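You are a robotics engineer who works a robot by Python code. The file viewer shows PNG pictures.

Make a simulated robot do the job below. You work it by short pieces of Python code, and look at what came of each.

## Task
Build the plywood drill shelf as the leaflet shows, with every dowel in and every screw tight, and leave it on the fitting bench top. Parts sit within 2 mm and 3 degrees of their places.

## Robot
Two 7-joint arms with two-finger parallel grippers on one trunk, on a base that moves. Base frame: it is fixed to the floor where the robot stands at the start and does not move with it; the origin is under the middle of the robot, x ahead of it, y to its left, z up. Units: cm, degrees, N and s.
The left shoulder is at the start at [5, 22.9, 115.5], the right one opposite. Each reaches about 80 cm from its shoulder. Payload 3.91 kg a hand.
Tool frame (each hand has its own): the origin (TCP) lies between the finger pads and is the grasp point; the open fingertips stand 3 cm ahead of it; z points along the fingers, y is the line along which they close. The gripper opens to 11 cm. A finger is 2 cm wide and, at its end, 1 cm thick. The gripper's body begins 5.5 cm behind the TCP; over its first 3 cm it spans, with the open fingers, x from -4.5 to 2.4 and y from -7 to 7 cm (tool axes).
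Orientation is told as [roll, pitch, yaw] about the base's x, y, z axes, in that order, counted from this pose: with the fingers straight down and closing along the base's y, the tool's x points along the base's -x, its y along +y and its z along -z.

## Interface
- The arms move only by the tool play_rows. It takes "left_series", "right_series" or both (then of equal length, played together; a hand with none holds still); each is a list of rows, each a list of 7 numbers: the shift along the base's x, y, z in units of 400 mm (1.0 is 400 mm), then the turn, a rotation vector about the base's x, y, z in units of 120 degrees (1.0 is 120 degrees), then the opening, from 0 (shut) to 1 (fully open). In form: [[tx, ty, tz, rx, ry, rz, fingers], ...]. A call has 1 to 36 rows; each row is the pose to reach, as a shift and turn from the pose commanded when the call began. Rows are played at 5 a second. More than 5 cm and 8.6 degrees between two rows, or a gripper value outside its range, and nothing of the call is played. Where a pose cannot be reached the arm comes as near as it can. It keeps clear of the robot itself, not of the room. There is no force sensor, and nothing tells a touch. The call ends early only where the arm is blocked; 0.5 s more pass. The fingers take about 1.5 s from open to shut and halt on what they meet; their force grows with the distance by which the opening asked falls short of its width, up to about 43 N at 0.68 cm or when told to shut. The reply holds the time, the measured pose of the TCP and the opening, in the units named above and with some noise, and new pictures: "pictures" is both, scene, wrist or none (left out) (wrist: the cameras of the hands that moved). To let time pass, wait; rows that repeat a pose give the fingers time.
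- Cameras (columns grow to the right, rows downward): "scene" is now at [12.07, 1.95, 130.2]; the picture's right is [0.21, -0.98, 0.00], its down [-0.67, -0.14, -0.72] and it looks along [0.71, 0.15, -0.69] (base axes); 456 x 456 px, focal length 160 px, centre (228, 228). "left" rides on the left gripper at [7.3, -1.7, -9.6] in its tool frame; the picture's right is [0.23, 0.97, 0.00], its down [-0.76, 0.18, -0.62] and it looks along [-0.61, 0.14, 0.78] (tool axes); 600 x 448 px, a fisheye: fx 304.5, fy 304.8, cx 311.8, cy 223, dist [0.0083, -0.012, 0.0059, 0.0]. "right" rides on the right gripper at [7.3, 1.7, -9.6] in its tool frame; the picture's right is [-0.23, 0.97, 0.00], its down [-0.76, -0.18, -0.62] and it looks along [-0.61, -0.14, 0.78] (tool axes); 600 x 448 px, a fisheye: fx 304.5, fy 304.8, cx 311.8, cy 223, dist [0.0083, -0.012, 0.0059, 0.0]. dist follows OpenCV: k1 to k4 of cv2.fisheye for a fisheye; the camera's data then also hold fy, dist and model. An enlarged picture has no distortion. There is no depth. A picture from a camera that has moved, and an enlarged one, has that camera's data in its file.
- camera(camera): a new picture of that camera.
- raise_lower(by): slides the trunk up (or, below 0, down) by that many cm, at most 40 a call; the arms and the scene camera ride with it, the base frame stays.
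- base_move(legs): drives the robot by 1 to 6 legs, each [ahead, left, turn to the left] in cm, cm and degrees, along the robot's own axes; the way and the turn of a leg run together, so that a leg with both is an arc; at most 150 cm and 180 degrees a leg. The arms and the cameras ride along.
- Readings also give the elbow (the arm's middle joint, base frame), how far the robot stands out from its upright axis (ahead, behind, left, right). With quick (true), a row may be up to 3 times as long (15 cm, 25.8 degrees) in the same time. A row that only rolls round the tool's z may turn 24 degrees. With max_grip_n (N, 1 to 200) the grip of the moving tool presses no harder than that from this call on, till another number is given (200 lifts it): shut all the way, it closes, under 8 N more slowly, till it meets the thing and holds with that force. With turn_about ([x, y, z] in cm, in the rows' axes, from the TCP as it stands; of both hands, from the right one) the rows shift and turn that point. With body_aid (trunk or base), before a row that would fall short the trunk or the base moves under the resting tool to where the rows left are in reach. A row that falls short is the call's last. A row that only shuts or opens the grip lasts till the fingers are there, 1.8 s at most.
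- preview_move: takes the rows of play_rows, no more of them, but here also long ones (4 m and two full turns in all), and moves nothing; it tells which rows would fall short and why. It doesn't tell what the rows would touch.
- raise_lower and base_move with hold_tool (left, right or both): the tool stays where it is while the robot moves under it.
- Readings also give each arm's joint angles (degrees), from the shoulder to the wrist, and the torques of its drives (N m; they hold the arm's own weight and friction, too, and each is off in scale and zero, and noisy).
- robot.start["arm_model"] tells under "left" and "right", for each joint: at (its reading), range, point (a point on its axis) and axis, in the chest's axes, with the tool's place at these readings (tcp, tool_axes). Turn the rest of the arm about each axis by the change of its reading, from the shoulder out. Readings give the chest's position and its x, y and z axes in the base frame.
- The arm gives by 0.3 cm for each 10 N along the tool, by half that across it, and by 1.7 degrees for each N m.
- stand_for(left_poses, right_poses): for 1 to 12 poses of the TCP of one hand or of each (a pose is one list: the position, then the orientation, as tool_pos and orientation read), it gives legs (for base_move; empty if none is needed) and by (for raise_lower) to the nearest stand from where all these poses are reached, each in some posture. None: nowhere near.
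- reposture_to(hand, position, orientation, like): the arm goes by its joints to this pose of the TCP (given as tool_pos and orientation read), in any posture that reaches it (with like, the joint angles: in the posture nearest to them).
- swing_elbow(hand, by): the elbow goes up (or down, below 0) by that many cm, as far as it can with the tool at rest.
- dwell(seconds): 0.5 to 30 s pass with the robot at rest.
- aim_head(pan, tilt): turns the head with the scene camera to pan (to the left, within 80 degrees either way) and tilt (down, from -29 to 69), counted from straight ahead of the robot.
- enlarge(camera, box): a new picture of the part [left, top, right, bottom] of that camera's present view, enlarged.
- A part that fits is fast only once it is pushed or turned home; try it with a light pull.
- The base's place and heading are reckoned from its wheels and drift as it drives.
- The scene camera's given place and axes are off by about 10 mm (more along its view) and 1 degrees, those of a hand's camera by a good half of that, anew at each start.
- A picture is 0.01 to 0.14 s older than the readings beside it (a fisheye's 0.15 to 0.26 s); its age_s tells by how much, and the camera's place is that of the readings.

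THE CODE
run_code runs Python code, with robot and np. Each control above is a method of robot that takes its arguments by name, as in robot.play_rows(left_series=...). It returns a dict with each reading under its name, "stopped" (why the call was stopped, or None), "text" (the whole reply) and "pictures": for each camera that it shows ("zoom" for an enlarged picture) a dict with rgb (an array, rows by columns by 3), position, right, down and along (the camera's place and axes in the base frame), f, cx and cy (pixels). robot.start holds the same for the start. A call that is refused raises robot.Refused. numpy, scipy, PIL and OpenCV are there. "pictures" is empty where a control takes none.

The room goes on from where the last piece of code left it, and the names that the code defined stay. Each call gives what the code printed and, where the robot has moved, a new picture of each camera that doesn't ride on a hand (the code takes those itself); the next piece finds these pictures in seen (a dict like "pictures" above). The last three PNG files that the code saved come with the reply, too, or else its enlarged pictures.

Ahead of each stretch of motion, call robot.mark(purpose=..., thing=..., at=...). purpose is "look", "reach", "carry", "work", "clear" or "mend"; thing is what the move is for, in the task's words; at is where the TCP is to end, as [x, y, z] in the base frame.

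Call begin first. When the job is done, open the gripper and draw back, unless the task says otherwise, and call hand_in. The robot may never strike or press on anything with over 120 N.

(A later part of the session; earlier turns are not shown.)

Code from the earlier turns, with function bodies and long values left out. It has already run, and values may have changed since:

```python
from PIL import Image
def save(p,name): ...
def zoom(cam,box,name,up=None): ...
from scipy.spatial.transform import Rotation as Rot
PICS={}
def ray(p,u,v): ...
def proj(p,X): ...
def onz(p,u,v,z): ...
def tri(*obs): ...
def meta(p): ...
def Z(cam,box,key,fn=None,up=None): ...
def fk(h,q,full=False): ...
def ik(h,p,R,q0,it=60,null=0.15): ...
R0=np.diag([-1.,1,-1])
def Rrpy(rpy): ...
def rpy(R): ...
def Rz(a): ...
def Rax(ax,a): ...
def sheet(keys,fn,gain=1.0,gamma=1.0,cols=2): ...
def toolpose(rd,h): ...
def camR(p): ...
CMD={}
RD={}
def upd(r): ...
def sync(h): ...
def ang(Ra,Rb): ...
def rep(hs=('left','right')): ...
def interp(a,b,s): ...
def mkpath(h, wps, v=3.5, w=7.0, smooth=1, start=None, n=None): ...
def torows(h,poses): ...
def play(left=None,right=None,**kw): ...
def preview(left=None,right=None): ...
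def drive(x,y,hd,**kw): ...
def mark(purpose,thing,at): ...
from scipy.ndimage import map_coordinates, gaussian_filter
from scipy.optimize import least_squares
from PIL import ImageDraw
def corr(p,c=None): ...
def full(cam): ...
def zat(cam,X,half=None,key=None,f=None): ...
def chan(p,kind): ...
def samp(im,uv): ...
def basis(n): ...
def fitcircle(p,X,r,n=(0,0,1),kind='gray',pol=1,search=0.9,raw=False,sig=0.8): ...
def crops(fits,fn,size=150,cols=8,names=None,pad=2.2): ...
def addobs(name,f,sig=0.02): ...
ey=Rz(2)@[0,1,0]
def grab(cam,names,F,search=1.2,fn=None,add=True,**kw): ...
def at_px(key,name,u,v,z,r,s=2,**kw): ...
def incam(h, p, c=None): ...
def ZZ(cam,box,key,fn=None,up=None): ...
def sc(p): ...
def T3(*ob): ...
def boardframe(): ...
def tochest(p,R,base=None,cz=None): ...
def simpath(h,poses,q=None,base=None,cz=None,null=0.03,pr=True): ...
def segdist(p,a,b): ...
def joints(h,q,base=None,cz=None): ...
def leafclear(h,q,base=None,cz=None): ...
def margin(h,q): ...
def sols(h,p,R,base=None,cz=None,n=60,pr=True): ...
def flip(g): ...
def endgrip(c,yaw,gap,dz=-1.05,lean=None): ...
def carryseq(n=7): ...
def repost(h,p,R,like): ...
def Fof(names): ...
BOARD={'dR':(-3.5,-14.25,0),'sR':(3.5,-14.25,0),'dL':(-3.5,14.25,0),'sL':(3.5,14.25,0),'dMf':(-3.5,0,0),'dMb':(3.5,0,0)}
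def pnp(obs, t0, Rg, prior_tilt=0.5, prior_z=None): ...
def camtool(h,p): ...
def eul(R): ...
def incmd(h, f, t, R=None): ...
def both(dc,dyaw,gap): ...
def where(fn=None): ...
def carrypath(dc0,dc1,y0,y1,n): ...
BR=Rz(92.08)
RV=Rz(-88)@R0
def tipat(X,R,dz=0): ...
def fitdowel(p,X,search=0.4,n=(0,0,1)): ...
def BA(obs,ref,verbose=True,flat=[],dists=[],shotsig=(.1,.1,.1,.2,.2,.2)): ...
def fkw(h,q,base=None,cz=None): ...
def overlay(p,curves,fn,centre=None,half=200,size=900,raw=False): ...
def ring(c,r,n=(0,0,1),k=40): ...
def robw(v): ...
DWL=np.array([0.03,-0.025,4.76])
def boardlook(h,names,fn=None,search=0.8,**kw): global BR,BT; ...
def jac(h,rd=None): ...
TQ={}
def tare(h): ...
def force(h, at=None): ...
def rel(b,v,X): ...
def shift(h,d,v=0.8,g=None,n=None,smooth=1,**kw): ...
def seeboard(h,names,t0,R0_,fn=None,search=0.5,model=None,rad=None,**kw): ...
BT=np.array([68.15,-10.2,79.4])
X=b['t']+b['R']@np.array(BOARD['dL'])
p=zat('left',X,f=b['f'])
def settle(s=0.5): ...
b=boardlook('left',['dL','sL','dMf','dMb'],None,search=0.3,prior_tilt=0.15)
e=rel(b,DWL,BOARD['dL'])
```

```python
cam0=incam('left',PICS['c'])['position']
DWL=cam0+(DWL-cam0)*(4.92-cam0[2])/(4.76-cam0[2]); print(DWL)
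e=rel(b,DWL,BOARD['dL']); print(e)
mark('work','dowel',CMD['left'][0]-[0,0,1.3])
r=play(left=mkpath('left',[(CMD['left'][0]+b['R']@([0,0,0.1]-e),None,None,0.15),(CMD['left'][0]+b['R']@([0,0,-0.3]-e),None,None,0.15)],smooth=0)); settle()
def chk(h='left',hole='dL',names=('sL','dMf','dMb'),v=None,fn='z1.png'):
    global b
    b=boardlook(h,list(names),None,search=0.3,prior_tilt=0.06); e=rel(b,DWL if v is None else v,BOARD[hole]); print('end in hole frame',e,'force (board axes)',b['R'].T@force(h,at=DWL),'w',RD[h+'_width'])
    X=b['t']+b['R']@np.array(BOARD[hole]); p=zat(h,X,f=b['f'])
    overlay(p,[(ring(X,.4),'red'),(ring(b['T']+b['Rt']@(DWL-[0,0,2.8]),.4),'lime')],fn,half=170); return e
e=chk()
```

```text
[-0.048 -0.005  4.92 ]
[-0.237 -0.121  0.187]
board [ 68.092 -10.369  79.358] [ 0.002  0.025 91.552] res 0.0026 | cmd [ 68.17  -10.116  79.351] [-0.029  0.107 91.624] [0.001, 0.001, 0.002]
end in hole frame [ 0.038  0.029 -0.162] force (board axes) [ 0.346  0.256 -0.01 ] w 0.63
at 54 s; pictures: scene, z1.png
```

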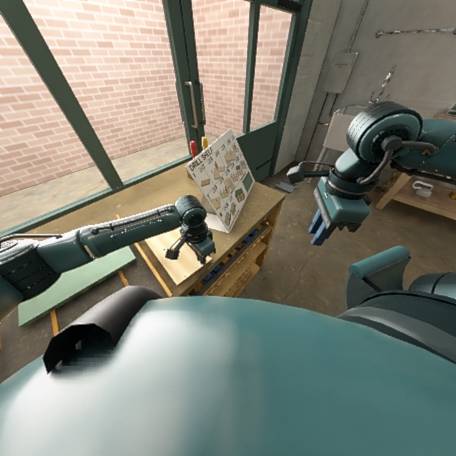

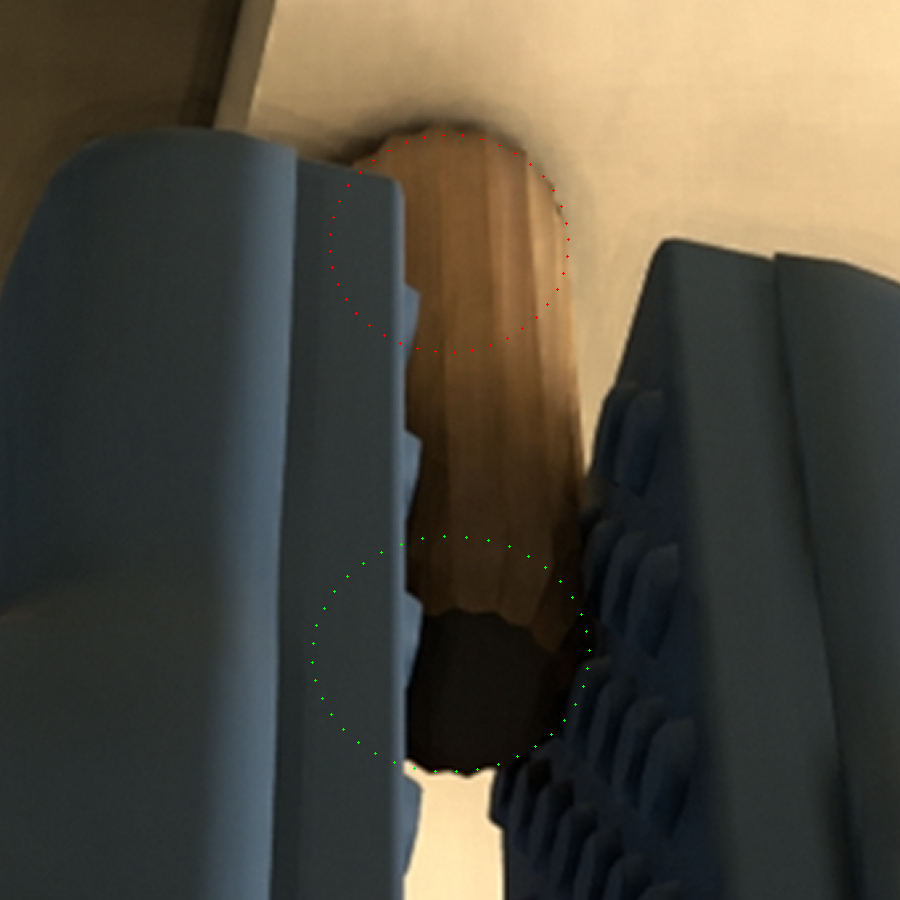

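```python
r=shift('left',b['R']@[-0.03,-0.02,-0.5],v=0.2,smooth=0); settle(); e=chk(); rep(['left'])
```

```text
board [ 68.07  -10.285  79.455] [-0.001 -0.008 91.641] res 0.0008 | cmd [ 68.156 -10.15   79.16 ] [ 0.112  0.113 91.755] [0.001, 0.001, 0.001]
end in hole frame [ 0.075  0.    -0.506] force (board axes) [-0.674 -0.116 -5.161] w 0.63
t 55.1 stopped None base [18.09, 4.53, -20.4] chest z 115.28
left [ 53.95 -14.01  83.99] [0.2, 0.1, -88.0] w 0.63 err [-0.07 -0.05  0.38] [ 0.11 -0.2  -0.  ] 
    q [69.4, 6.1, -88.5, 87.8, 69.4, -88.6, 14.0] elbow [58.4, 15.68, 104.36]
at 55 s; pictures: scene, z1.png
```

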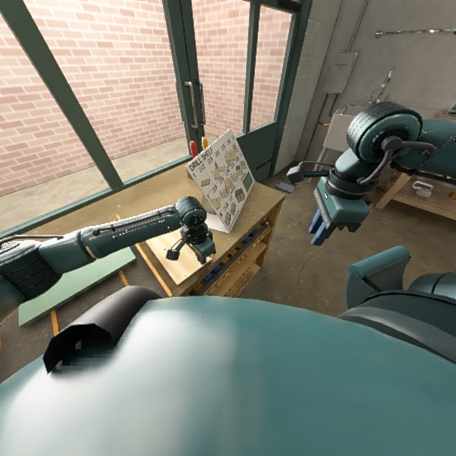

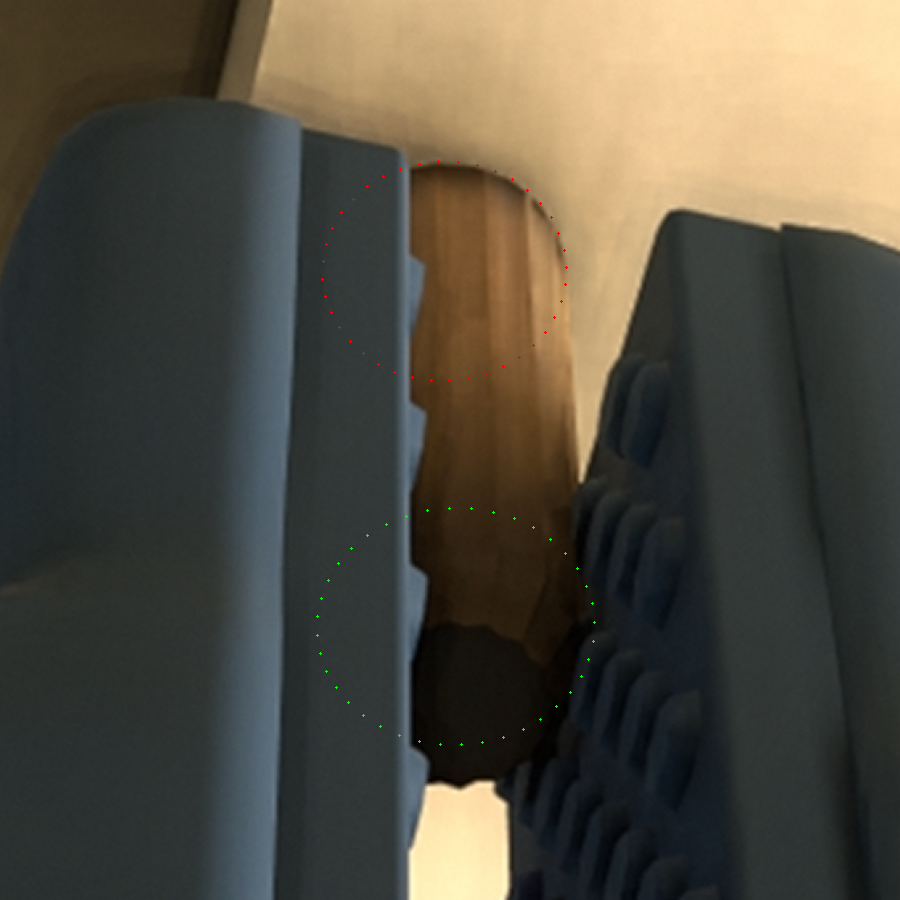

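```python
r=shift('left',b['R']@[-0.03,0,-0.7],v=0.25,smooth=0); settle(); e=chk(fn='z1.png')
r=shift('left',[0,0,-0.45],v=0.2,smooth=0); settle(); e=chk(fn='z2.png'); rep(['left'])
```

```text
board [ 68.124 -10.263  79.404] [-0.     0.007 91.712] res 0.0007 | cmd [ 68.152 -10.212  78.674] [ 0.047  0.083 91.912] [0.001, 0.001, 0.001]
end in hole frame [ 0.146  0.004 -0.702] force (board axes) [ -4.215  -1.941 -16.622] w 0.63
board [ 68.191 -10.3    79.478] [ 0.001  0.031 91.767] res 0.0029 | cmd [ 68.145 -10.151  78.463] [ 0.139 -0.187 91.96 ] [0.0, 0.001, 0.001]
end in hole frame [ 0.093  0.    -0.948] force (board axes) [ -2.459  -1.975 -21.039] w 0.63
t 57.8 stopped None base [18.09, 4.53, -20.4] chest z 115.32
left [ 53.95 -14.01  83.42] [0.1, -0.1, -88.1] w 0.63 err [-0.07 -0.02  0.96] [-0.1 -0.1 -0.1] 
    q [68.8, 6.1, -88.7, 87.3, 68.9, -88.0, 13.6] elbow [58.1, 15.67, 104.19]
at 58 s; pictures: scene, z1.png, z2.png
```

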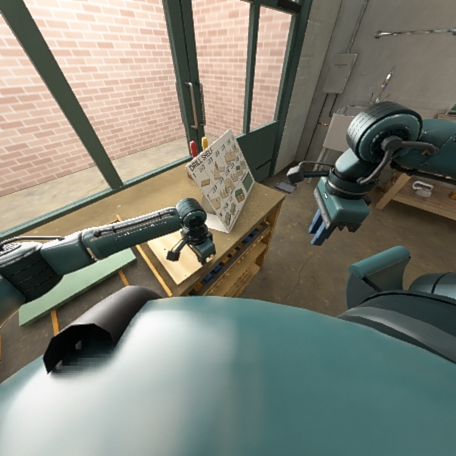

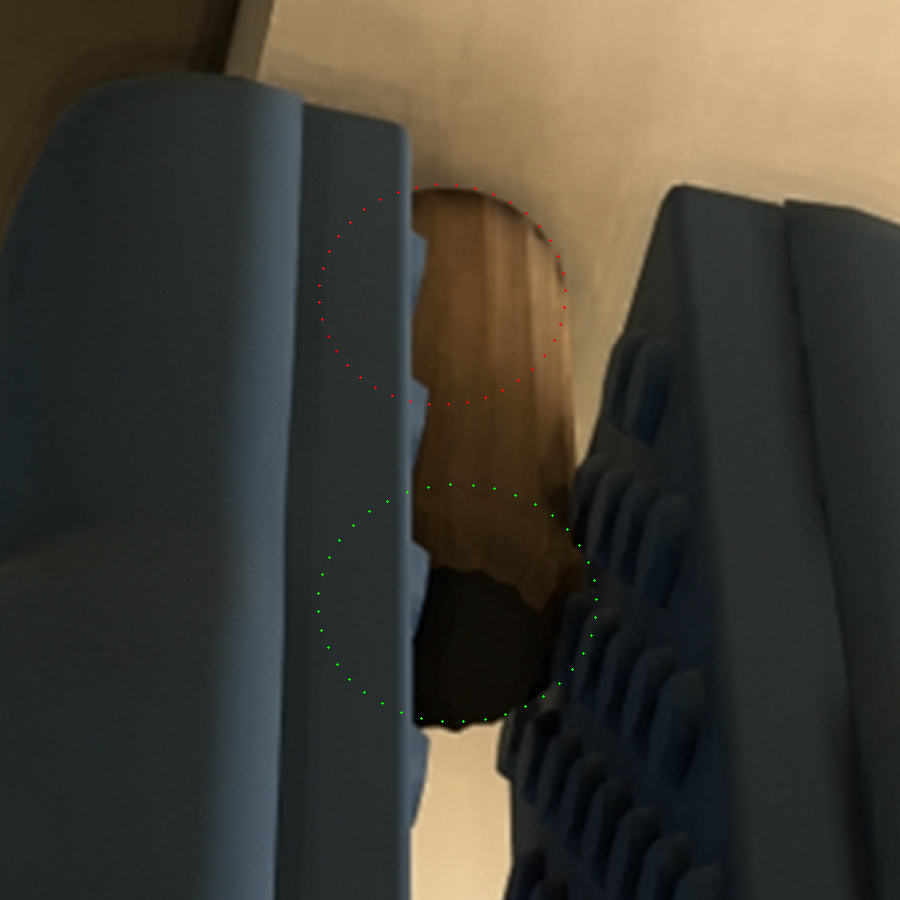

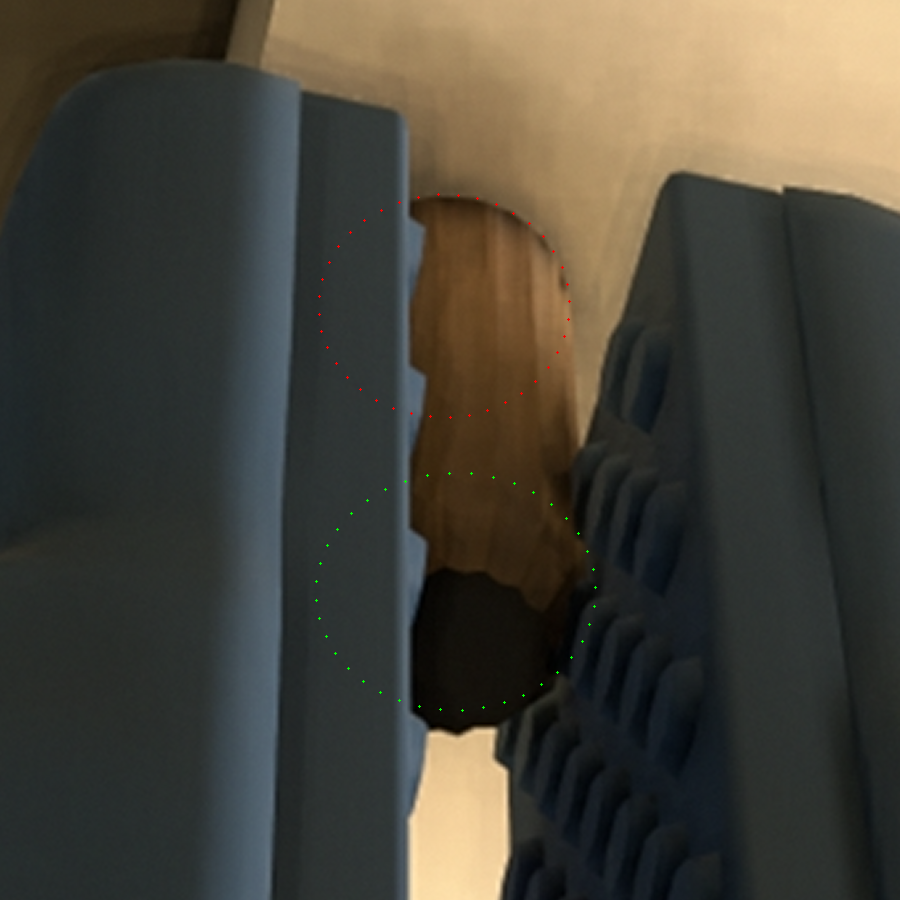

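```python
r=shift('left',[0,0,-0.45],v=0.2,smooth=0); settle(); e=chk(fn='z2.png'); rep(['left'])
```

```text
board [ 68.134 -10.334  79.521] [-0.001 -0.002 91.762] res 0.0003 | cmd [ 68.147 -10.125  78.338] [ 0.188 -0.112 91.943] [0.001, 0.001, 0.001]
end in hole frame [ 0.064  0.    -1.29 ] force (board axes) [ -3.032  -2.056 -20.16 ] w 0.63
t 59.3 stopped None base [18.08, 4.53, -20.4] chest z 115.32
left [ 53.88 -14.01  83.14] [0.0, -0.1, -88.1] w 0.63 err [-0.14 -0.02  1.13] [-0.1 -0.  -0.1] 
    q [68.5, 6.0, -88.9, 86.9, 68.7, -87.7, 13.4] elbow [58.16, 15.54, 104.09]
at 59 s; pictures: scene, z2.png
```

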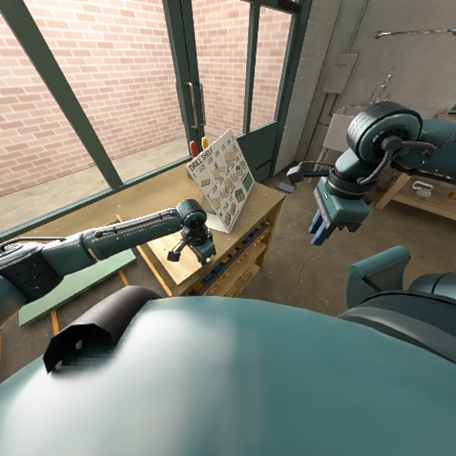

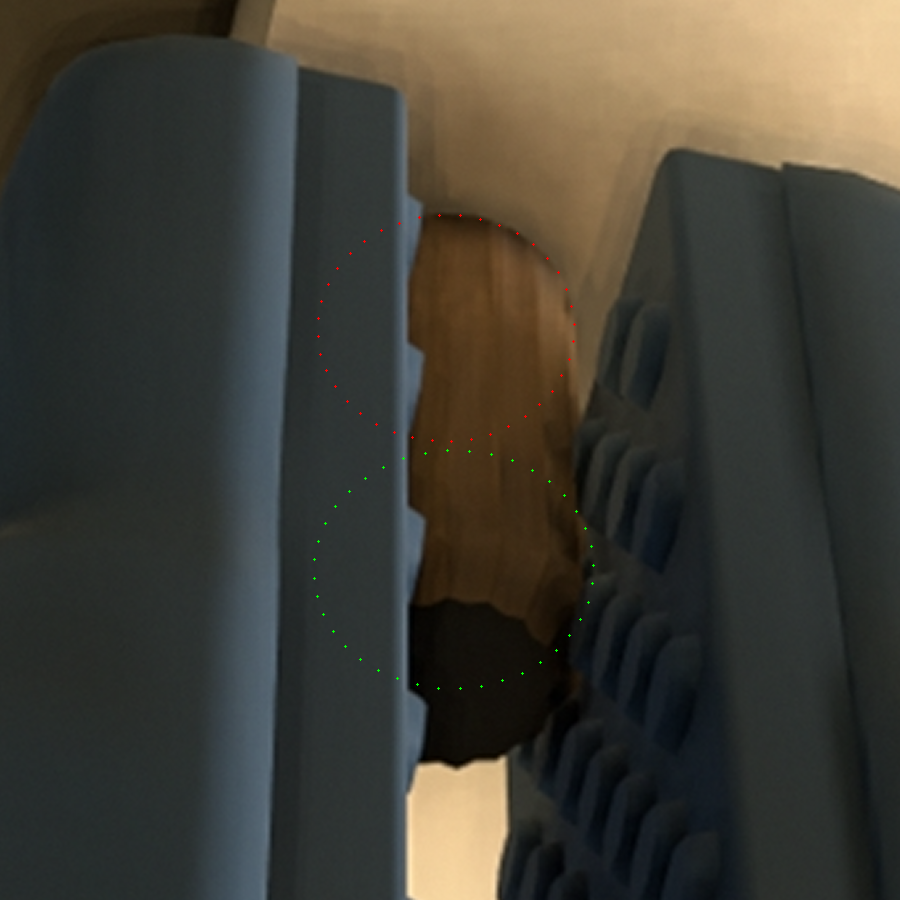

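```python
X=b['t']+b['R']@np.array(BOARD['dL']); p=zat('left',X+[0,0,1],f=b['f'])
overlay(p,[(ring(X,.4),'red'),(ring(X+[0,0,2.0],.29),'lime'),(ring(X+[0,0,1.8],.4),'lime'),(ring(X+[0,0,2.2],.29),'cyan')],'z1.png',half=150)
print(RD['left_joint torques'],TQ['left'])
```

```text
[6.35, 0.16, 0.9, -0.9, -0.66, 0.62, -0.15] [12.38 -1.79  5.87  2.1  -0.09  0.03 -0.13]
at 59 s; pictures: z1.png
```

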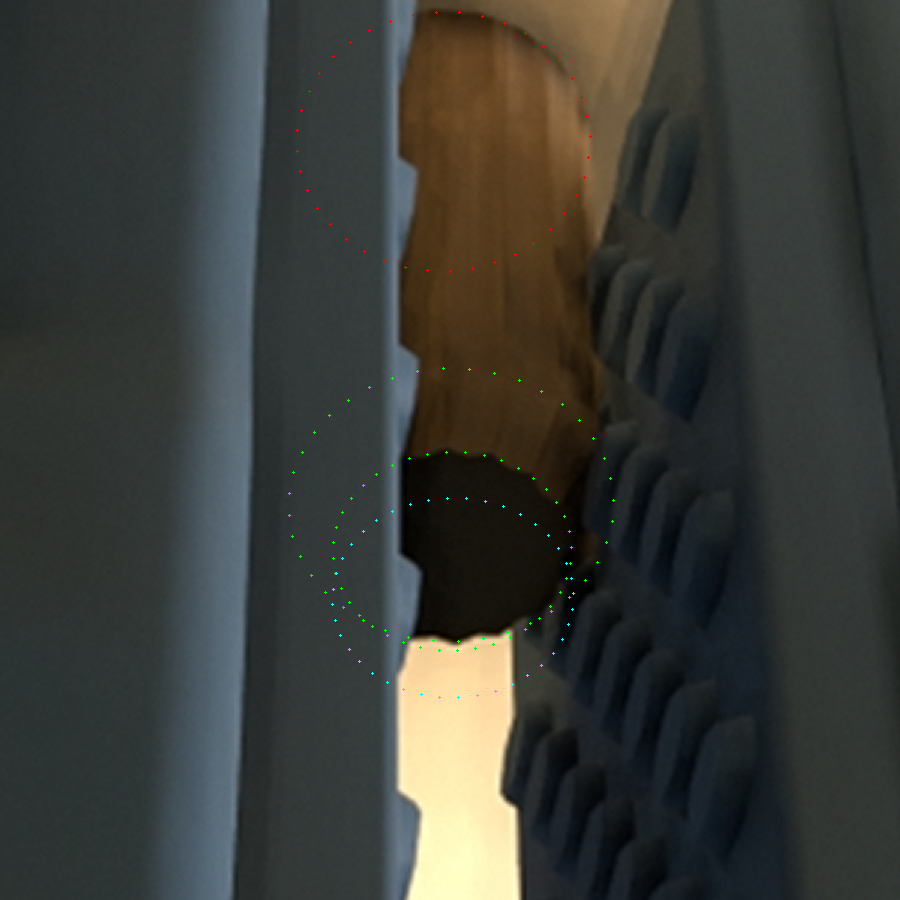

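```python
mark('clear','dowel',CMD['left'][0]+[0,0,8])
r=shift('left',[0,0,1.05],v=0.5,smooth=0)
r=play(left=[[CMD['left'][0],CMD['left'][1],0.22]])
PG={'p1':np.array([78.85,48.2,92.9])}
top=PG['p1']+3.5*ey+[0,-0.4,0]
hov=tipat(top,RV,3.0)
pL=mkpath('left',[(CMD['left'][0]+[0,0,4],RV,0.25,2),([62,15,97],RV,0.3),(hov+[-2,-3,1],RV,0.3),(hov,RV,0.3,1.5)],v=4.2,smooth=2)
print(len(pL),preview(pL)); o=simpath('left',pL[2::4]+pL[-1:])
```

```text
23 every row is in reach
left [ 54.3 -12.9  86.8] [ 74.   9. -89.  93.  75. -89.  16.] e 0.00 0.0 elbow [ 60.  17. 107.]
left [58.2  1.1 92.2] [ 81.  37. -88. 115.  82. -90.  11.] e 0.00 0.0 elbow [ 61.  31. 111.]
left [62.7 16.3 97. ] [ 84.  66. -82. 122.  89. -93. -11.] e 0.00 0.0 elbow [ 54.  45. 114.]
left [69.2 31.4 98.4] [ 80.  83. -75. 108.  90. -95. -43.] e 0.00 0.0 elbow [ 47.  51. 115.]
left [75.8 46.2 99.7] [ 78.  84. -70.  77.  87. -97. -75.] e 0.00 0.0 elbow [ 46.  51. 115.]
left [78.7 51.3 98.9] [ 78.  78. -68.  59.  82. -97. -88.] e 0.00 0.0 elbow [ 49.  49. 114.]
left [78.7 51.3 98.9] [ 76.  78. -66.  59.  82. -98. -88.] e 0.00 0.0 elbow [ 49.  49. 114.]
at 61 s; pictures: scene
```

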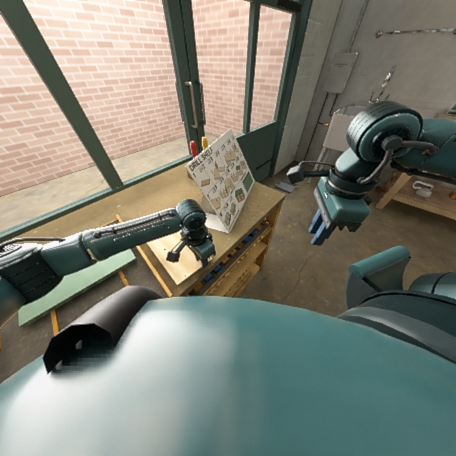

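```python
mark('reach','side panel',tipat(top,RV,-6.5))
r=play(left=pL); settle(); rep(['left'])
f=full('left'); PICS['P1']=f; Image.fromarray(f['rgb']).resize((1200,896),Image.BICUBIC).save('z1.png')
```

```text
t 66.3 stopped None base [18.09, 4.53, -20.4] chest z 115.61
left [78.88 51.34 98.87] [-0.2, -0.1, -88.1] w 3.33 err [ 0.15  0.04 -0.03] [-0.11  0.2  -0.1 ] 
    q [76.8, 77.3, -67.1, 58.3, 82.2, -97.2, -87.7] elbow [48.76, 49.42, 114.32]
at 66 s; pictures: scene, z1.png
```

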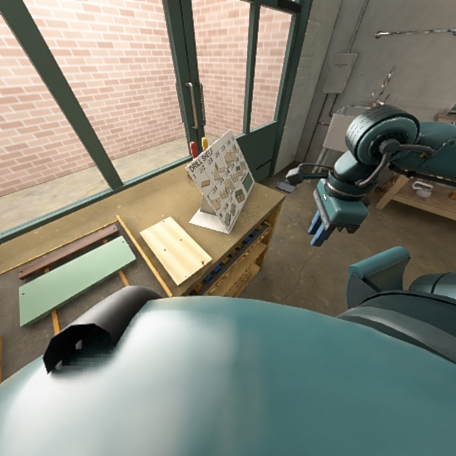

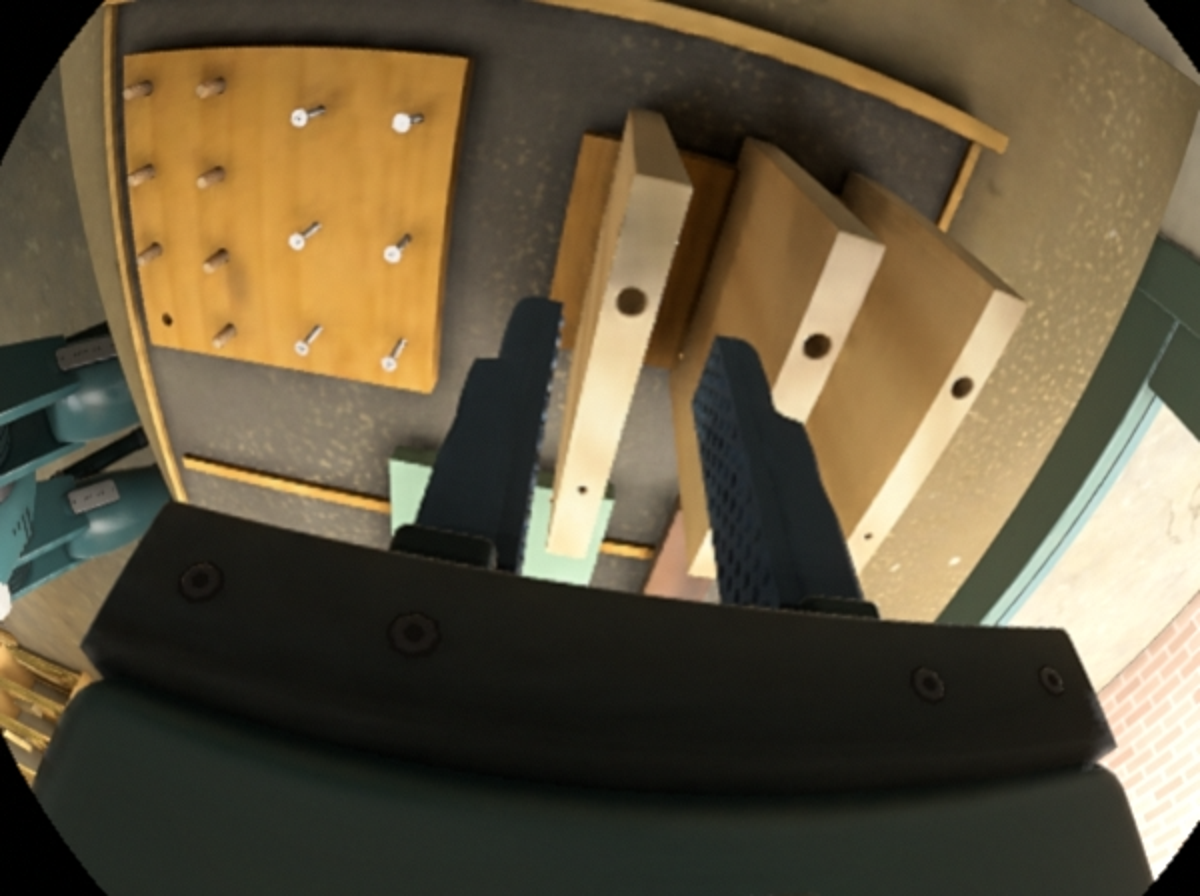

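```python
TILES={}
def tile(f,u,v,half=None):
    cam=f['cam']; H,W=f['rgb'].shape[:2]; half=half or (38 if cam=='scene' else 55); st=int(half*1.3)
    cu=int(np.clip(round(u/st)*st,half,W-half)); cv=int(np.clip(round(v/st)*st,half,H-half)); key=(cam,f['t'],cu,cv,half)
    if key not in TILES:
        assert f['t']==RD['time'],'stale picture'
        if len(TILES)>120: TILES.clear()
        p=ZZ(cam,[cu-half,cv-half,cu+half,cv+half],'tmp'); p['g']=gaussian_filter(p['rgb'].astype(float),(0.9,0.9,0)); TILES[key]=p
    return TILES[key]
def findedge(p,X,dirn,L,raw=False):
    q=p if raw else corr(p); a=proj(q,[X,X+0.01*dirn]); tg=a[1]-a[0]; tg/=np.linalg.norm(tg); nr=np.array([-tg[1],tg[0]])
    dist=np.dot(X-q['position'],q['along']); Lp=max(L*q['f']/dist,3.0); s=np.arange(-Lp-2,Lp+2.01,0.5)
    uv=a[0]+s[:,None,None]*nr+np.arange(-4,4.1,2)[None,:,None]*tg; H,W=p['rgb'].shape[:2]
    if a[0].min()<3 or a[0][0]>W-3 or a[0][1]>H-3: return None
    pr=np.stack([samp(p['g'][...,c],uv).mean(1) for c in range(3)],1); pr=np.sqrt(pr+5)*16
    g=np.linalg.norm(np.gradient(pr,axis=0),axis=1)*2; w=np.exp(-0.5*(s/(Lp*0.8))**2)
    pk=[i for i in range(2,len(s)-2) if g[i]>=g[i-1] and g[i]>g[i+1]]
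    if not pk: return None
    i=max(pk,key=lambda i:g[i]*w[i]); off=0.5*(g[i-1]-g[i+1])/(g[i-1]-2*g[i]+g[i+1])
    if g[i]<0.8: return None
    return a[0]+(s[i]+0.5*off)*nr,g[i]
def fitedges(fs,segs,t0,Rg,pts=(),Ls=(0.4,0.15,0.06),sp=(3,3,3),sr=(3,3,5),dims=None,step=0.6,fn=None,maskf=None):
    # segs: {camera: [(A,B),...]} in the model frame, or a function of the dims that gives it
    d0=np.array([] if dims is None else dims,float); x=np.zeros(6+len(d0)); SG=(lambda d:segs) if dims is None else segs
    pose=lambda x:(t0+x[:3],Rot.from_rotvec(np.radians(x[3:6])).as_matrix()@Rg)
    prs=[(ray(corr(p),*uv),np.array(X,float),s) for p,uv,X,s in pts]
    for L in Ls:
        t,R=pose(x); ob=[]; S=SG(d0+x[6:])
        for f in fs:
            qf=corr(f); H,W=f['rgb'].shape[:2]
            for k,(A,B) in enumerate(S[f['cam']]):
                A=t+R@np.array(A,float); B=t+R@np.array(B,float); ln=np.linalg.norm(B-A); n=max(int(ln/step),3)
                for s_ in (np.arange(n)+0.5)/n:
                    X=A+(B-A)*s_; u,v=proj(qf,X)[0]
                    if not(6<u<W-6 and 6<v<H-6) or (maskf and maskf(f,X)): continue
                    p=tile(f,u,v); e=findedge(p,X,(B-A)/ln,L)
                    if e is not None: o_,d=ray(corr(p),*e[0]); ob.append((f['cam'],k,o_,d,min(e[1]/4,1),f,p,e[0]))
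        O=np.array([o[2] for o in ob]); D=np.array([o[3] for o in ob]); w=np.array([o[4] for o in ob])
        def er(x):
            t,R=pose(x); S=SG(d0+x[6:]); A=np.array([S[o[0]][o[1]][0] for o in ob],float)@R.T+t; B=np.array([S[o[0]][o[1]][1] for o in ob],float)@R.T+t
            n=np.cross(D,B-A); n/=np.linalg.norm(n,axis=1)[:,None]; return (n*(A-O)).sum(1)
        def fun(x):
            t,R=pose(x); pe=[np.cross(d,t+R@X-o_)/s for (o_,d),X,s in prs]
            return np.r_[w*er(x)/max(L/6,0.012),np.ravel(pe),x[:3]/sp,x[3:6]/sr,x[6:]/1.0]
        s=least_squares(fun,x,loss='cauchy',f_scale=1.5); x=s.x
    t,R=pose(x); e=er(x); sd=np.sqrt(np.diag(np.linalg.pinv(s.jac.T@s.jac)))
    info=dict(n=len(ob),inl=float(np.mean(np.abs(e)<0.025)),med=float(np.median(np.abs(e))),sd=sd,dims=d0+x[6:],per={(c,k):(sum(1 for o in ob if o[:2]==(c,k)),round(float(np.median([ee for ee,o in zip(e,ob) if o[:2]==(c,k)])),3)) for c,k in sorted({o[:2] for o in ob})})
    if fn:
        ims=[]
        for f in fs:
            im=Image.fromarray(f['rgb']); k=2; im=im.resize((im.width*k,im.height*k),Image.BICUBIC); d=ImageDraw.Draw(im)
            for ee,o in zip(e,ob):
                if o[5] is f: u,v=proj(corr(f),o[2]+10*o[3])[0]*k; d.ellipse([u-1.5,v-1.5,u+1.5,v+1.5],fill='lime' if abs(ee)<0.025 else 'red')
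            ims.append(im)
        out=Image.new('RGB',(sum(i.width for i in ims),max(i.height for i in ims))); x_=0
        for i in ims: out.paste(i,(x_,0)); x_+=i.width
        out.save(fn)
    return t,R,info
def pinfo(t,R,i): print(t,eul(R),'n',i['n'],'inl %.2f med %.4f'%(i['inl'],i['med']),'sd',i['sd'].round(3),'dims',i['dims'],'\n   ',{k[1] if True else k:v for k,v in i['per'].items()})
# panel frame: origin at the top dowel hole, x to the front edge, z up
Xh=onz(corr(f),631/2,301/2,92.9); fh=fitcircle(zat('left',Xh,f=f),Xh,0.39,search=0.3)
Xp=onz(corr(f),582/2,490/2,92.9); fp=fitcircle(zat('left',Xp,f=f),Xp,0.13,search=0.2); print(fh['X'],fh['r'],fp['X'],fp['r'],np.linalg.norm(fh['X']-fp['X']))
def psegs(d):
    fx,bx,H,th=d
    return {'left':[((fx-.2,th,0),(bx+.2,th,0)),((fx-.2,-th,0),(bx+.2,-th,0)),((fx,-th+.1,0),(fx,th-.1,0)),((bx,-th+.1,0),(bx,th-.1,0)),((fx,th,-.3),(fx,th,-H+.3)),((fx,-th,-.3),(fx,-th,-H+.3)),((fx,-th+.1,-H),(fx,th-.1,-H))]}
t,R,info=fitedges([f],psegs,fh['X'],Rz(92),pts=[(fh['p'],fh['uv'],(0,0,0),0.003),(fp['p'],fp['uv'],(-7,0,0),0.003)],dims=[3.5,-10.5,14,0.75],fn='z1.png',sr=(0.3,0.3,5),step=0.4); pinfo(t,R,info)
```

```text
[78.783 51.28  92.9  ] 0.4182466414658982 [79.013 44.265 92.9  ] 0.14896805143387362 7.019164257365599
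[78.781 51.299 92.942] [-0.02  -0.003 91.863] n 139 inl 0.95 med 0.0042 sd [0.003 0.011 0.022 0.077 0.052 0.02  0.013 0.013 0.186 0.002] dims [  3.455 -10.48   14.529   0.74 ] 
    {0: (33, -0.002), 1: (33, 0.004), 2: (3, -0.016), 3: (3, -0.0), 4: (32, -0.001), 5: (32, 0.001), 6: (3, -0.001)}
at 66 s; pictures: z1.png
```

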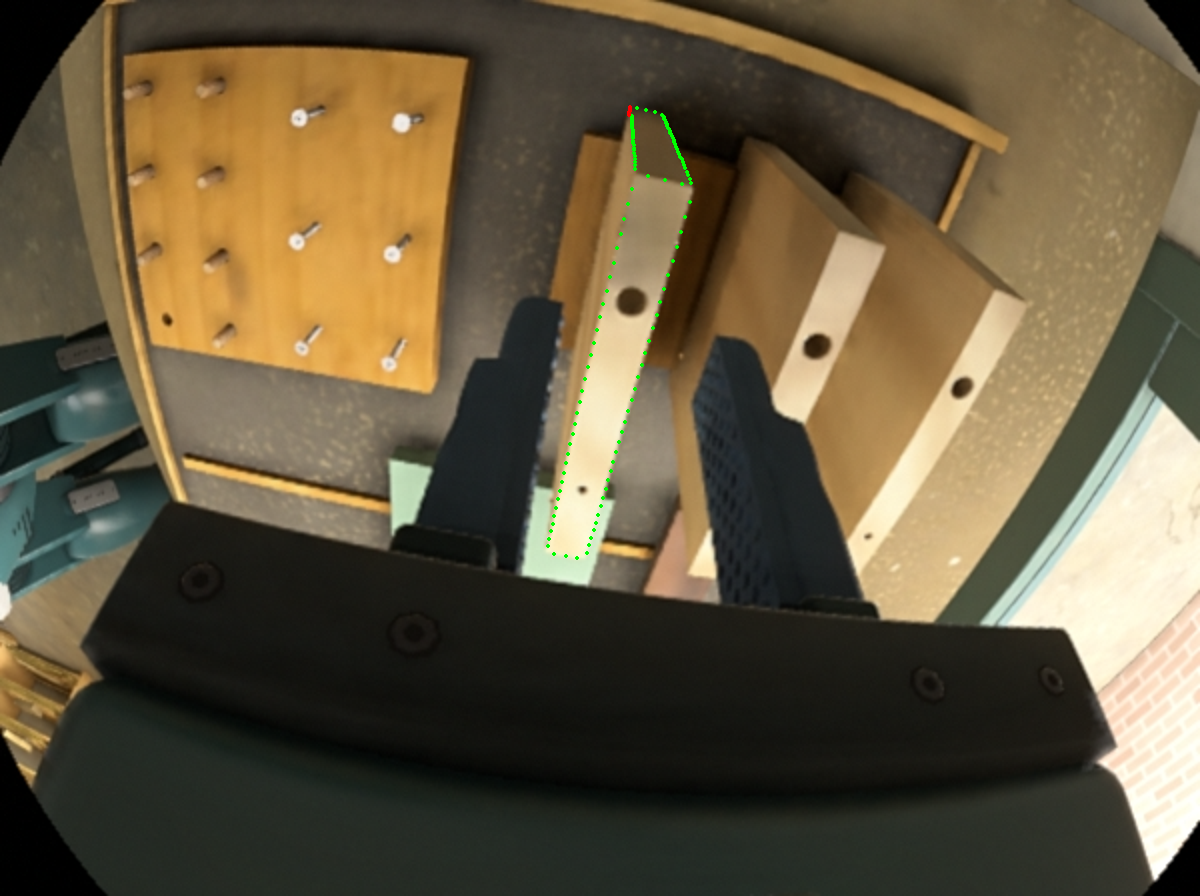

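```python
def psegs_all(): return psegs([3.48,-10.48,14,0.74])
tc,Rc=incmd('left',f,t,R); Rg=Rz(eul(Rc)[2]-180)@R0; Rg=Rc@np.diag([1.,-1,-1])
print(tc,rpy(Rg))
pk=tc-Rc@[0,0,3.5]
r=play(left=mkpath('left',[(pk+[0,0,1],Rg,0.28,2.5),(pk,Rg,0.26,1.0)])); 
r=play(left=[[pk,Rg,0.0]]); settle(); rep(['left']); tare('left')
def panel_in_hand(h='left',guess=None,fn='z1.png',segs=None,Ls=(0.3,0.12,0.06),**kw):
    f=full(h); T,Rt=camtool(h,f); tp,Rp=guess
    t,R,info=fitedges([f],{h:segs or PSEG},T+Rt@tp,Rt@Rp,Ls=Ls,fn=fn,step=0.4,**kw)
    tp,Rp=Rt.T@(t-T),Rt.T@R; print('in hand',tp,eul(Rp@np.diag([1.,-1,-1])),'n',info['n'],'inl %.2f med %.4f'%(info['inl'],info['med']),'sd',info['sd'].round(3)); print('   ',{k[1]:v for k,v in info['per'].items()})
    return tp,Rp
S=psegs_all()['left']; PSEG=[((3.3,.74,0),(1.3,.74,0)),((3.3,-.74,0),(1.3,-.74,0)),S[2],S[4],S[5],S[6]]
G0=(np.array([0,0,-3.5]),np.diag([1.,-1,-1]))
G1=panel_in_hand(guess=G0)
mark('carry','side panel',BT+BR@np.array(BOARD['dL'])+[0,0,10.5])
r=play(left=mkpath('left',[(pk+[0,0,1],None,None,0.7),(pk+[0,0,6.0],None,None,2)])); settle(); rep(['left']); print('force',force('left'))
G2=panel_in_hand(guess=G1,fn='z2.png')
```

```text
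[78.766 51.314 93.072] [  0.174  -0.121 -88.064]
t 69.0 stopped None base [18.09, 4.53, -20.4] chest z 115.61
left [78.73 51.17 89.47] [0.2, -0.3, -88.1] w 1.47 err [-0.05 -0.14 -0.1 ] [-0.18 -0.03 -0.04] 
    q [64.0, 76.5, -69.3, 57.2, 87.8, -82.6, -87.9] elbow [48.82, 49.32, 112.24]
in hand [-0.001  0.044 -3.5  ] [ 0.099  0.479 -0.419] n 81 inl 0.83 med 0.0025 sd [0.02  0.014 0.031 0.057 0.043 0.302]
    {0: (4, 0.003), 1: (5, 0.005), 2: (3, -0.046), 3: (33, -0.001), 4: (33, 0.001), 5: (3, -0.002)}
t 70.9 stopped None base [18.09, 4.53, -20.4] chest z 115.6
left [78.73 51.2  95.62] [0.1, -0.1, -88.1] w 1.47 err [-0.05 -0.11  0.05] [ 0.02  0.07 -0.04] 
    q [70.4, 77.8, -65.7, 59.2, 84.0, -92.2, -87.3] elbow [48.63, 49.77, 113.58]
force [ 1.687 -1.069  1.079]
in hand [-0.001  0.041 -3.513] [ 0.042  0.447 -0.472] n 81 inl 0.89 med 0.0056 sd [0.021 0.014 0.032 0.063 0.047 0.304]
    {0: (4, 0.007), 1: (5, 0.004), 2: (3, -0.052), 3: (33, 0.003), 4: (33, 0.002), 5: (3, -0.007)}
at 71 s; pictures: scene, z1.png, z2.png
```

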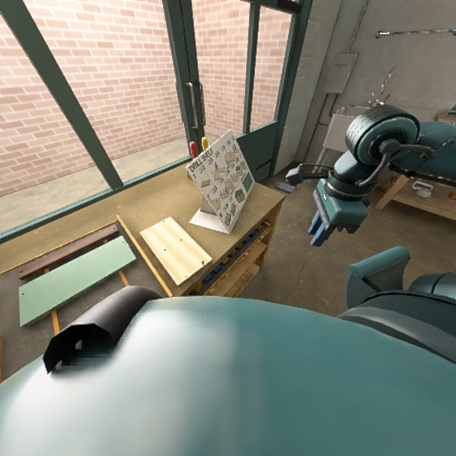

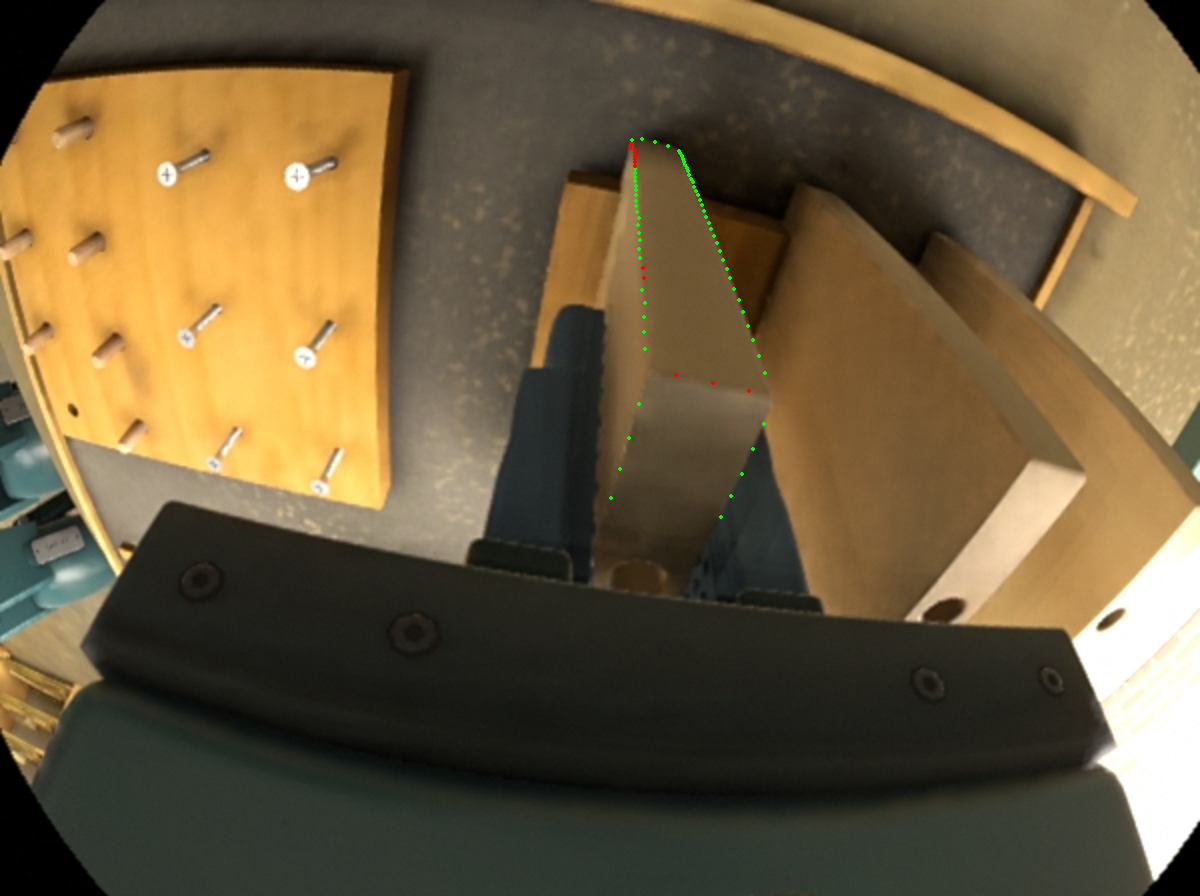

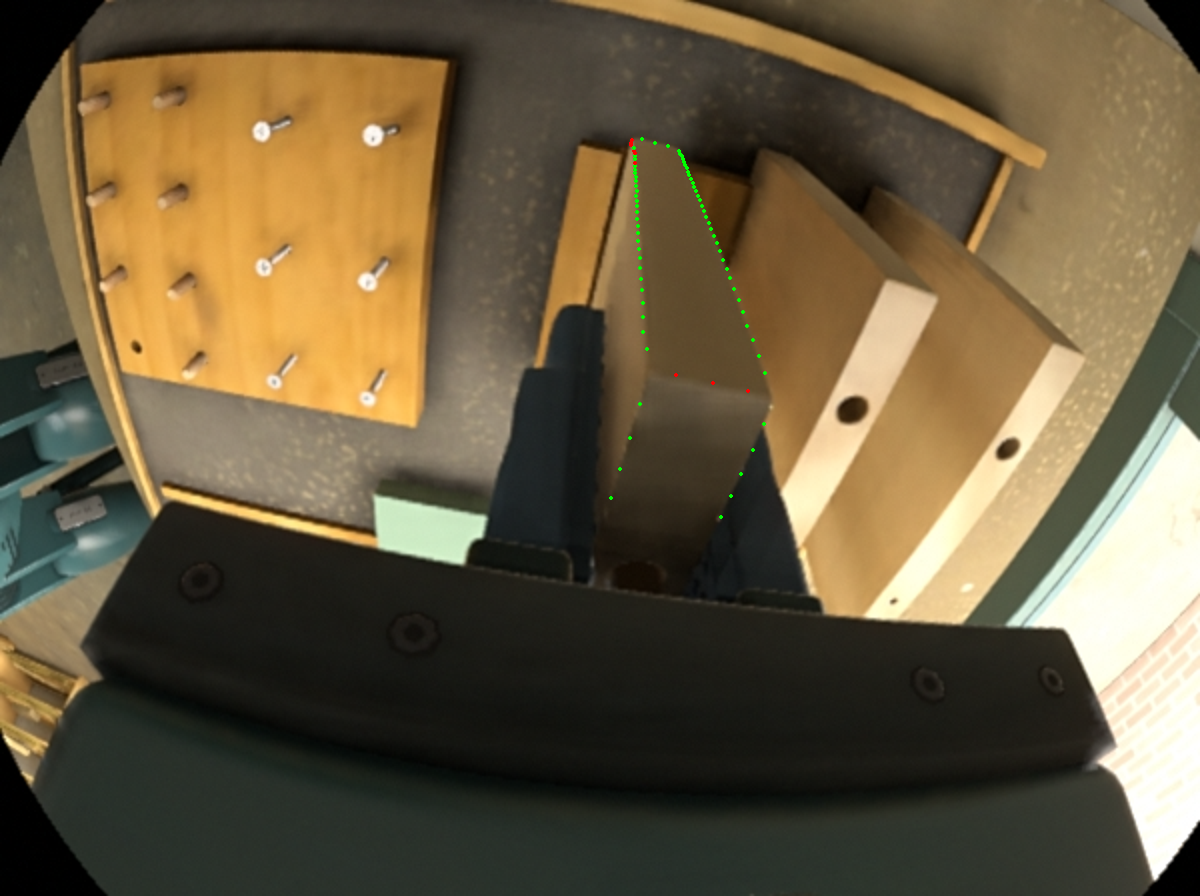

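```python
PSEG=[((3.3,.74,0),(1.3,.74,0)),((3.3,-.74,0),(1.3,-.74,0)),((3.49,.74,-.3),(3.49,.74,-11)),((3.49,-.74,-.3),(3.49,-.74,-13.7)),((3.49,-.6,-14),(3.49,.6,-14)),((3.0,.74,-14),(-4,.74,-14))]
def panel_in_hand(h='left',guess=None,fn='z1.png',segs=None,Ls=(0.15,0.08,0.05),sp=(.3,.3,.05),sr=(1,1,1)):
    f=full(h); T,Rt=camtool(h,f); tp,Rp=guess
    t,R,info=fitedges([f],{h:segs or PSEG},T+Rt@tp,Rt@Rp,Ls=Ls,fn=fn,step=0.35,sp=sp,sr=sr)
    tp,Rp=Rt.T@(t-T),Rt.T@R; print('in hand',tp,eul(Rp@np.diag([1.,-1,-1])),'bottom hole',tp+Rp@[0,0,-14],'pilot',tp+Rp@[-7,0,-14],'inl %.2f med %.4f'%(info['inl'],info['med']),'sd',info['sd'].round(3)); print('   ',{k[1]:v for k,v in info['per'].items()})
    return tp,Rp
G2=panel_in_hand(guess=G2,fn='z2.png')
hole=BT+BR@np.array(BOARD['dL']); Rp_=Rz(eul(BR)[2]-180)     # panel's pose on the base: x to the front
Rt_=Rp_@G2[1].T; hov=hole+[0,0,14+4.0]-Rt_@G2[0]; print(hov,rpy(Rt_))
c=CMD['left']
pL=mkpath('left',[(c[0]+[-4,-3,1.5],Rz(-8)@c[1],0),([62,19,97],Rz(-90)@c[1],0),(hov+[0,1.5,1.5],Rz(4)@Rt_,0),(hov,Rt_,0,1.0,3)],v=3.5,w=7.5,smooth=2)
print(len(pL),preview(pL)); o=simpath('left',pL[2::5]+[[hov-[0,0,4],Rt_]])
```

```text
in hand [-0.011  0.02  -3.543] [ 0.06   0.486 -0.137] bottom hole [ 0.108  0.005 10.456] pilot [-6.892  0.022 10.516] inl 0.98 med 0.0041 sd [0.009 0.012 0.022 0.055 0.034 0.077]
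    {0: (5, 0.007), 1: (5, -0.001), 2: (30, 0.003), 3: (38, 0.0), 4: (3, -0.003), 5: (18, -0.001)}
[ 54.014 -14.251  93.977] [ 0.062 -0.486 91.625]
29 every row is in reach
left [74.4 47.1 97. ] [ 65.  87. -63.  80.  89. -92. -86.] e 0.00 0.0 elbow [ 45.  52. 115.]
left [68.6 34.2 97. ] [ 62.  88. -60. 108.  90. -92. -95.] e 0.00 0.0 elbow [ 44.  52. 115.]
left [63.  21.3 97. ] [  67.   74.  -63.  124.   87.  -97. -103.] e 0.00 0.0 elbow [ 50.  48. 112.]
left [59.2  8.  96.5] [  78.   50.  -77.  123.   86.  -98. -116.] e 0.00 0.0 elbow [ 58.  38. 112.]
left [55.9 -5.3 95.8] [  86.   24.  -88.  108.   88.  -92. -139.] e 0.00 0.0 elbow [ 62.  24. 114.]
left [ 54.  -14.1  94.2] [  88.    7.  -92.   93.   88.  -89. -162.] e 0.00 0.0 elbow [ 60.  15. 114.]
left [ 54.  -14.3  90. ] [  84.    6.  -95.   91.   84.  -85. -163.] e 0.00 0.0 elbow [ 60.  15. 112.]
at 71 s; pictures: scene, z2.png
```

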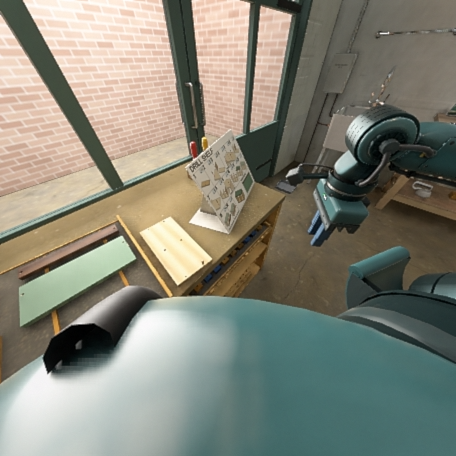

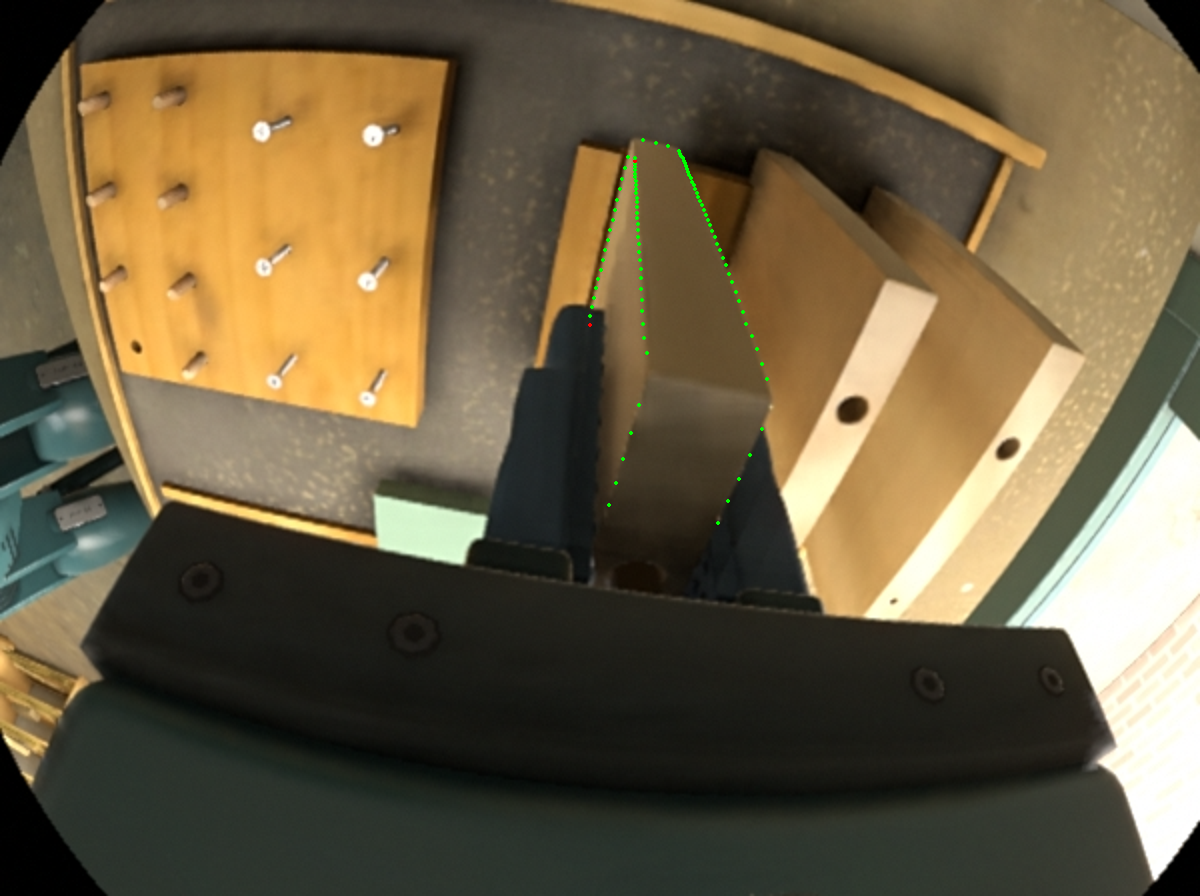

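```python
r=play(left=pL); r=upd(robot.aim_head(pan=0,tilt=52)); settle(); rep(['left']); tare('left')
b=boardlook('left',['dMf','dMb','dR','sR'],'z3.png',search=0.5,prior_tilt=0.1)
G2=panel_in_hand(guess=G2,fn='z2.png')
fs_=full('scene'); p=zat('scene',hole+[0,3.5,7],half=45,f=fs_,key='a'); Image.fromarray(p['rgb']).resize((912,912),Image.BICUBIC).save('z1.png')
```

```text
t 78.8 stopped None base [18.09, 4.53, -20.4] chest z 115.59
left [ 54.05 -14.39  94.02] [0.1, -0.2, 91.9] w 1.47 err [ 0.04 -0.14  0.04] [-0.29  0.03  0.28] 
    q [80.4, 6.0, -84.0, 91.5, 80.7, -95.3, -163.3] elbow [59.67, 14.95, 110.49]
dropped ['dR']
board [ 67.975 -10.25   79.434] [ 0.031  0.007 91.722] res 0.0014 | cmd [ 68.154 -10.137  79.524] [-0.065 -0.286 91.624] [0.001, 0.002, 0.006]
in hand [-0.316  0.243 -2.991] [0.831 1.419 0.175] bottom hole [ 0.032  0.041 11.003] pilot [-6.966  0.02  11.177] inl 0.88 med 0.0040 sd [0.015 0.018 0.032 0.074 0.06  0.1  ]
    {1: (5, 0.0), 2: (30, -0.014), 3: (38, 0.001), 4: (3, 0.004), 5: (20, -0.001)}
at 79 s; pictures: scene, z3.png, z2.png, z1.png
```

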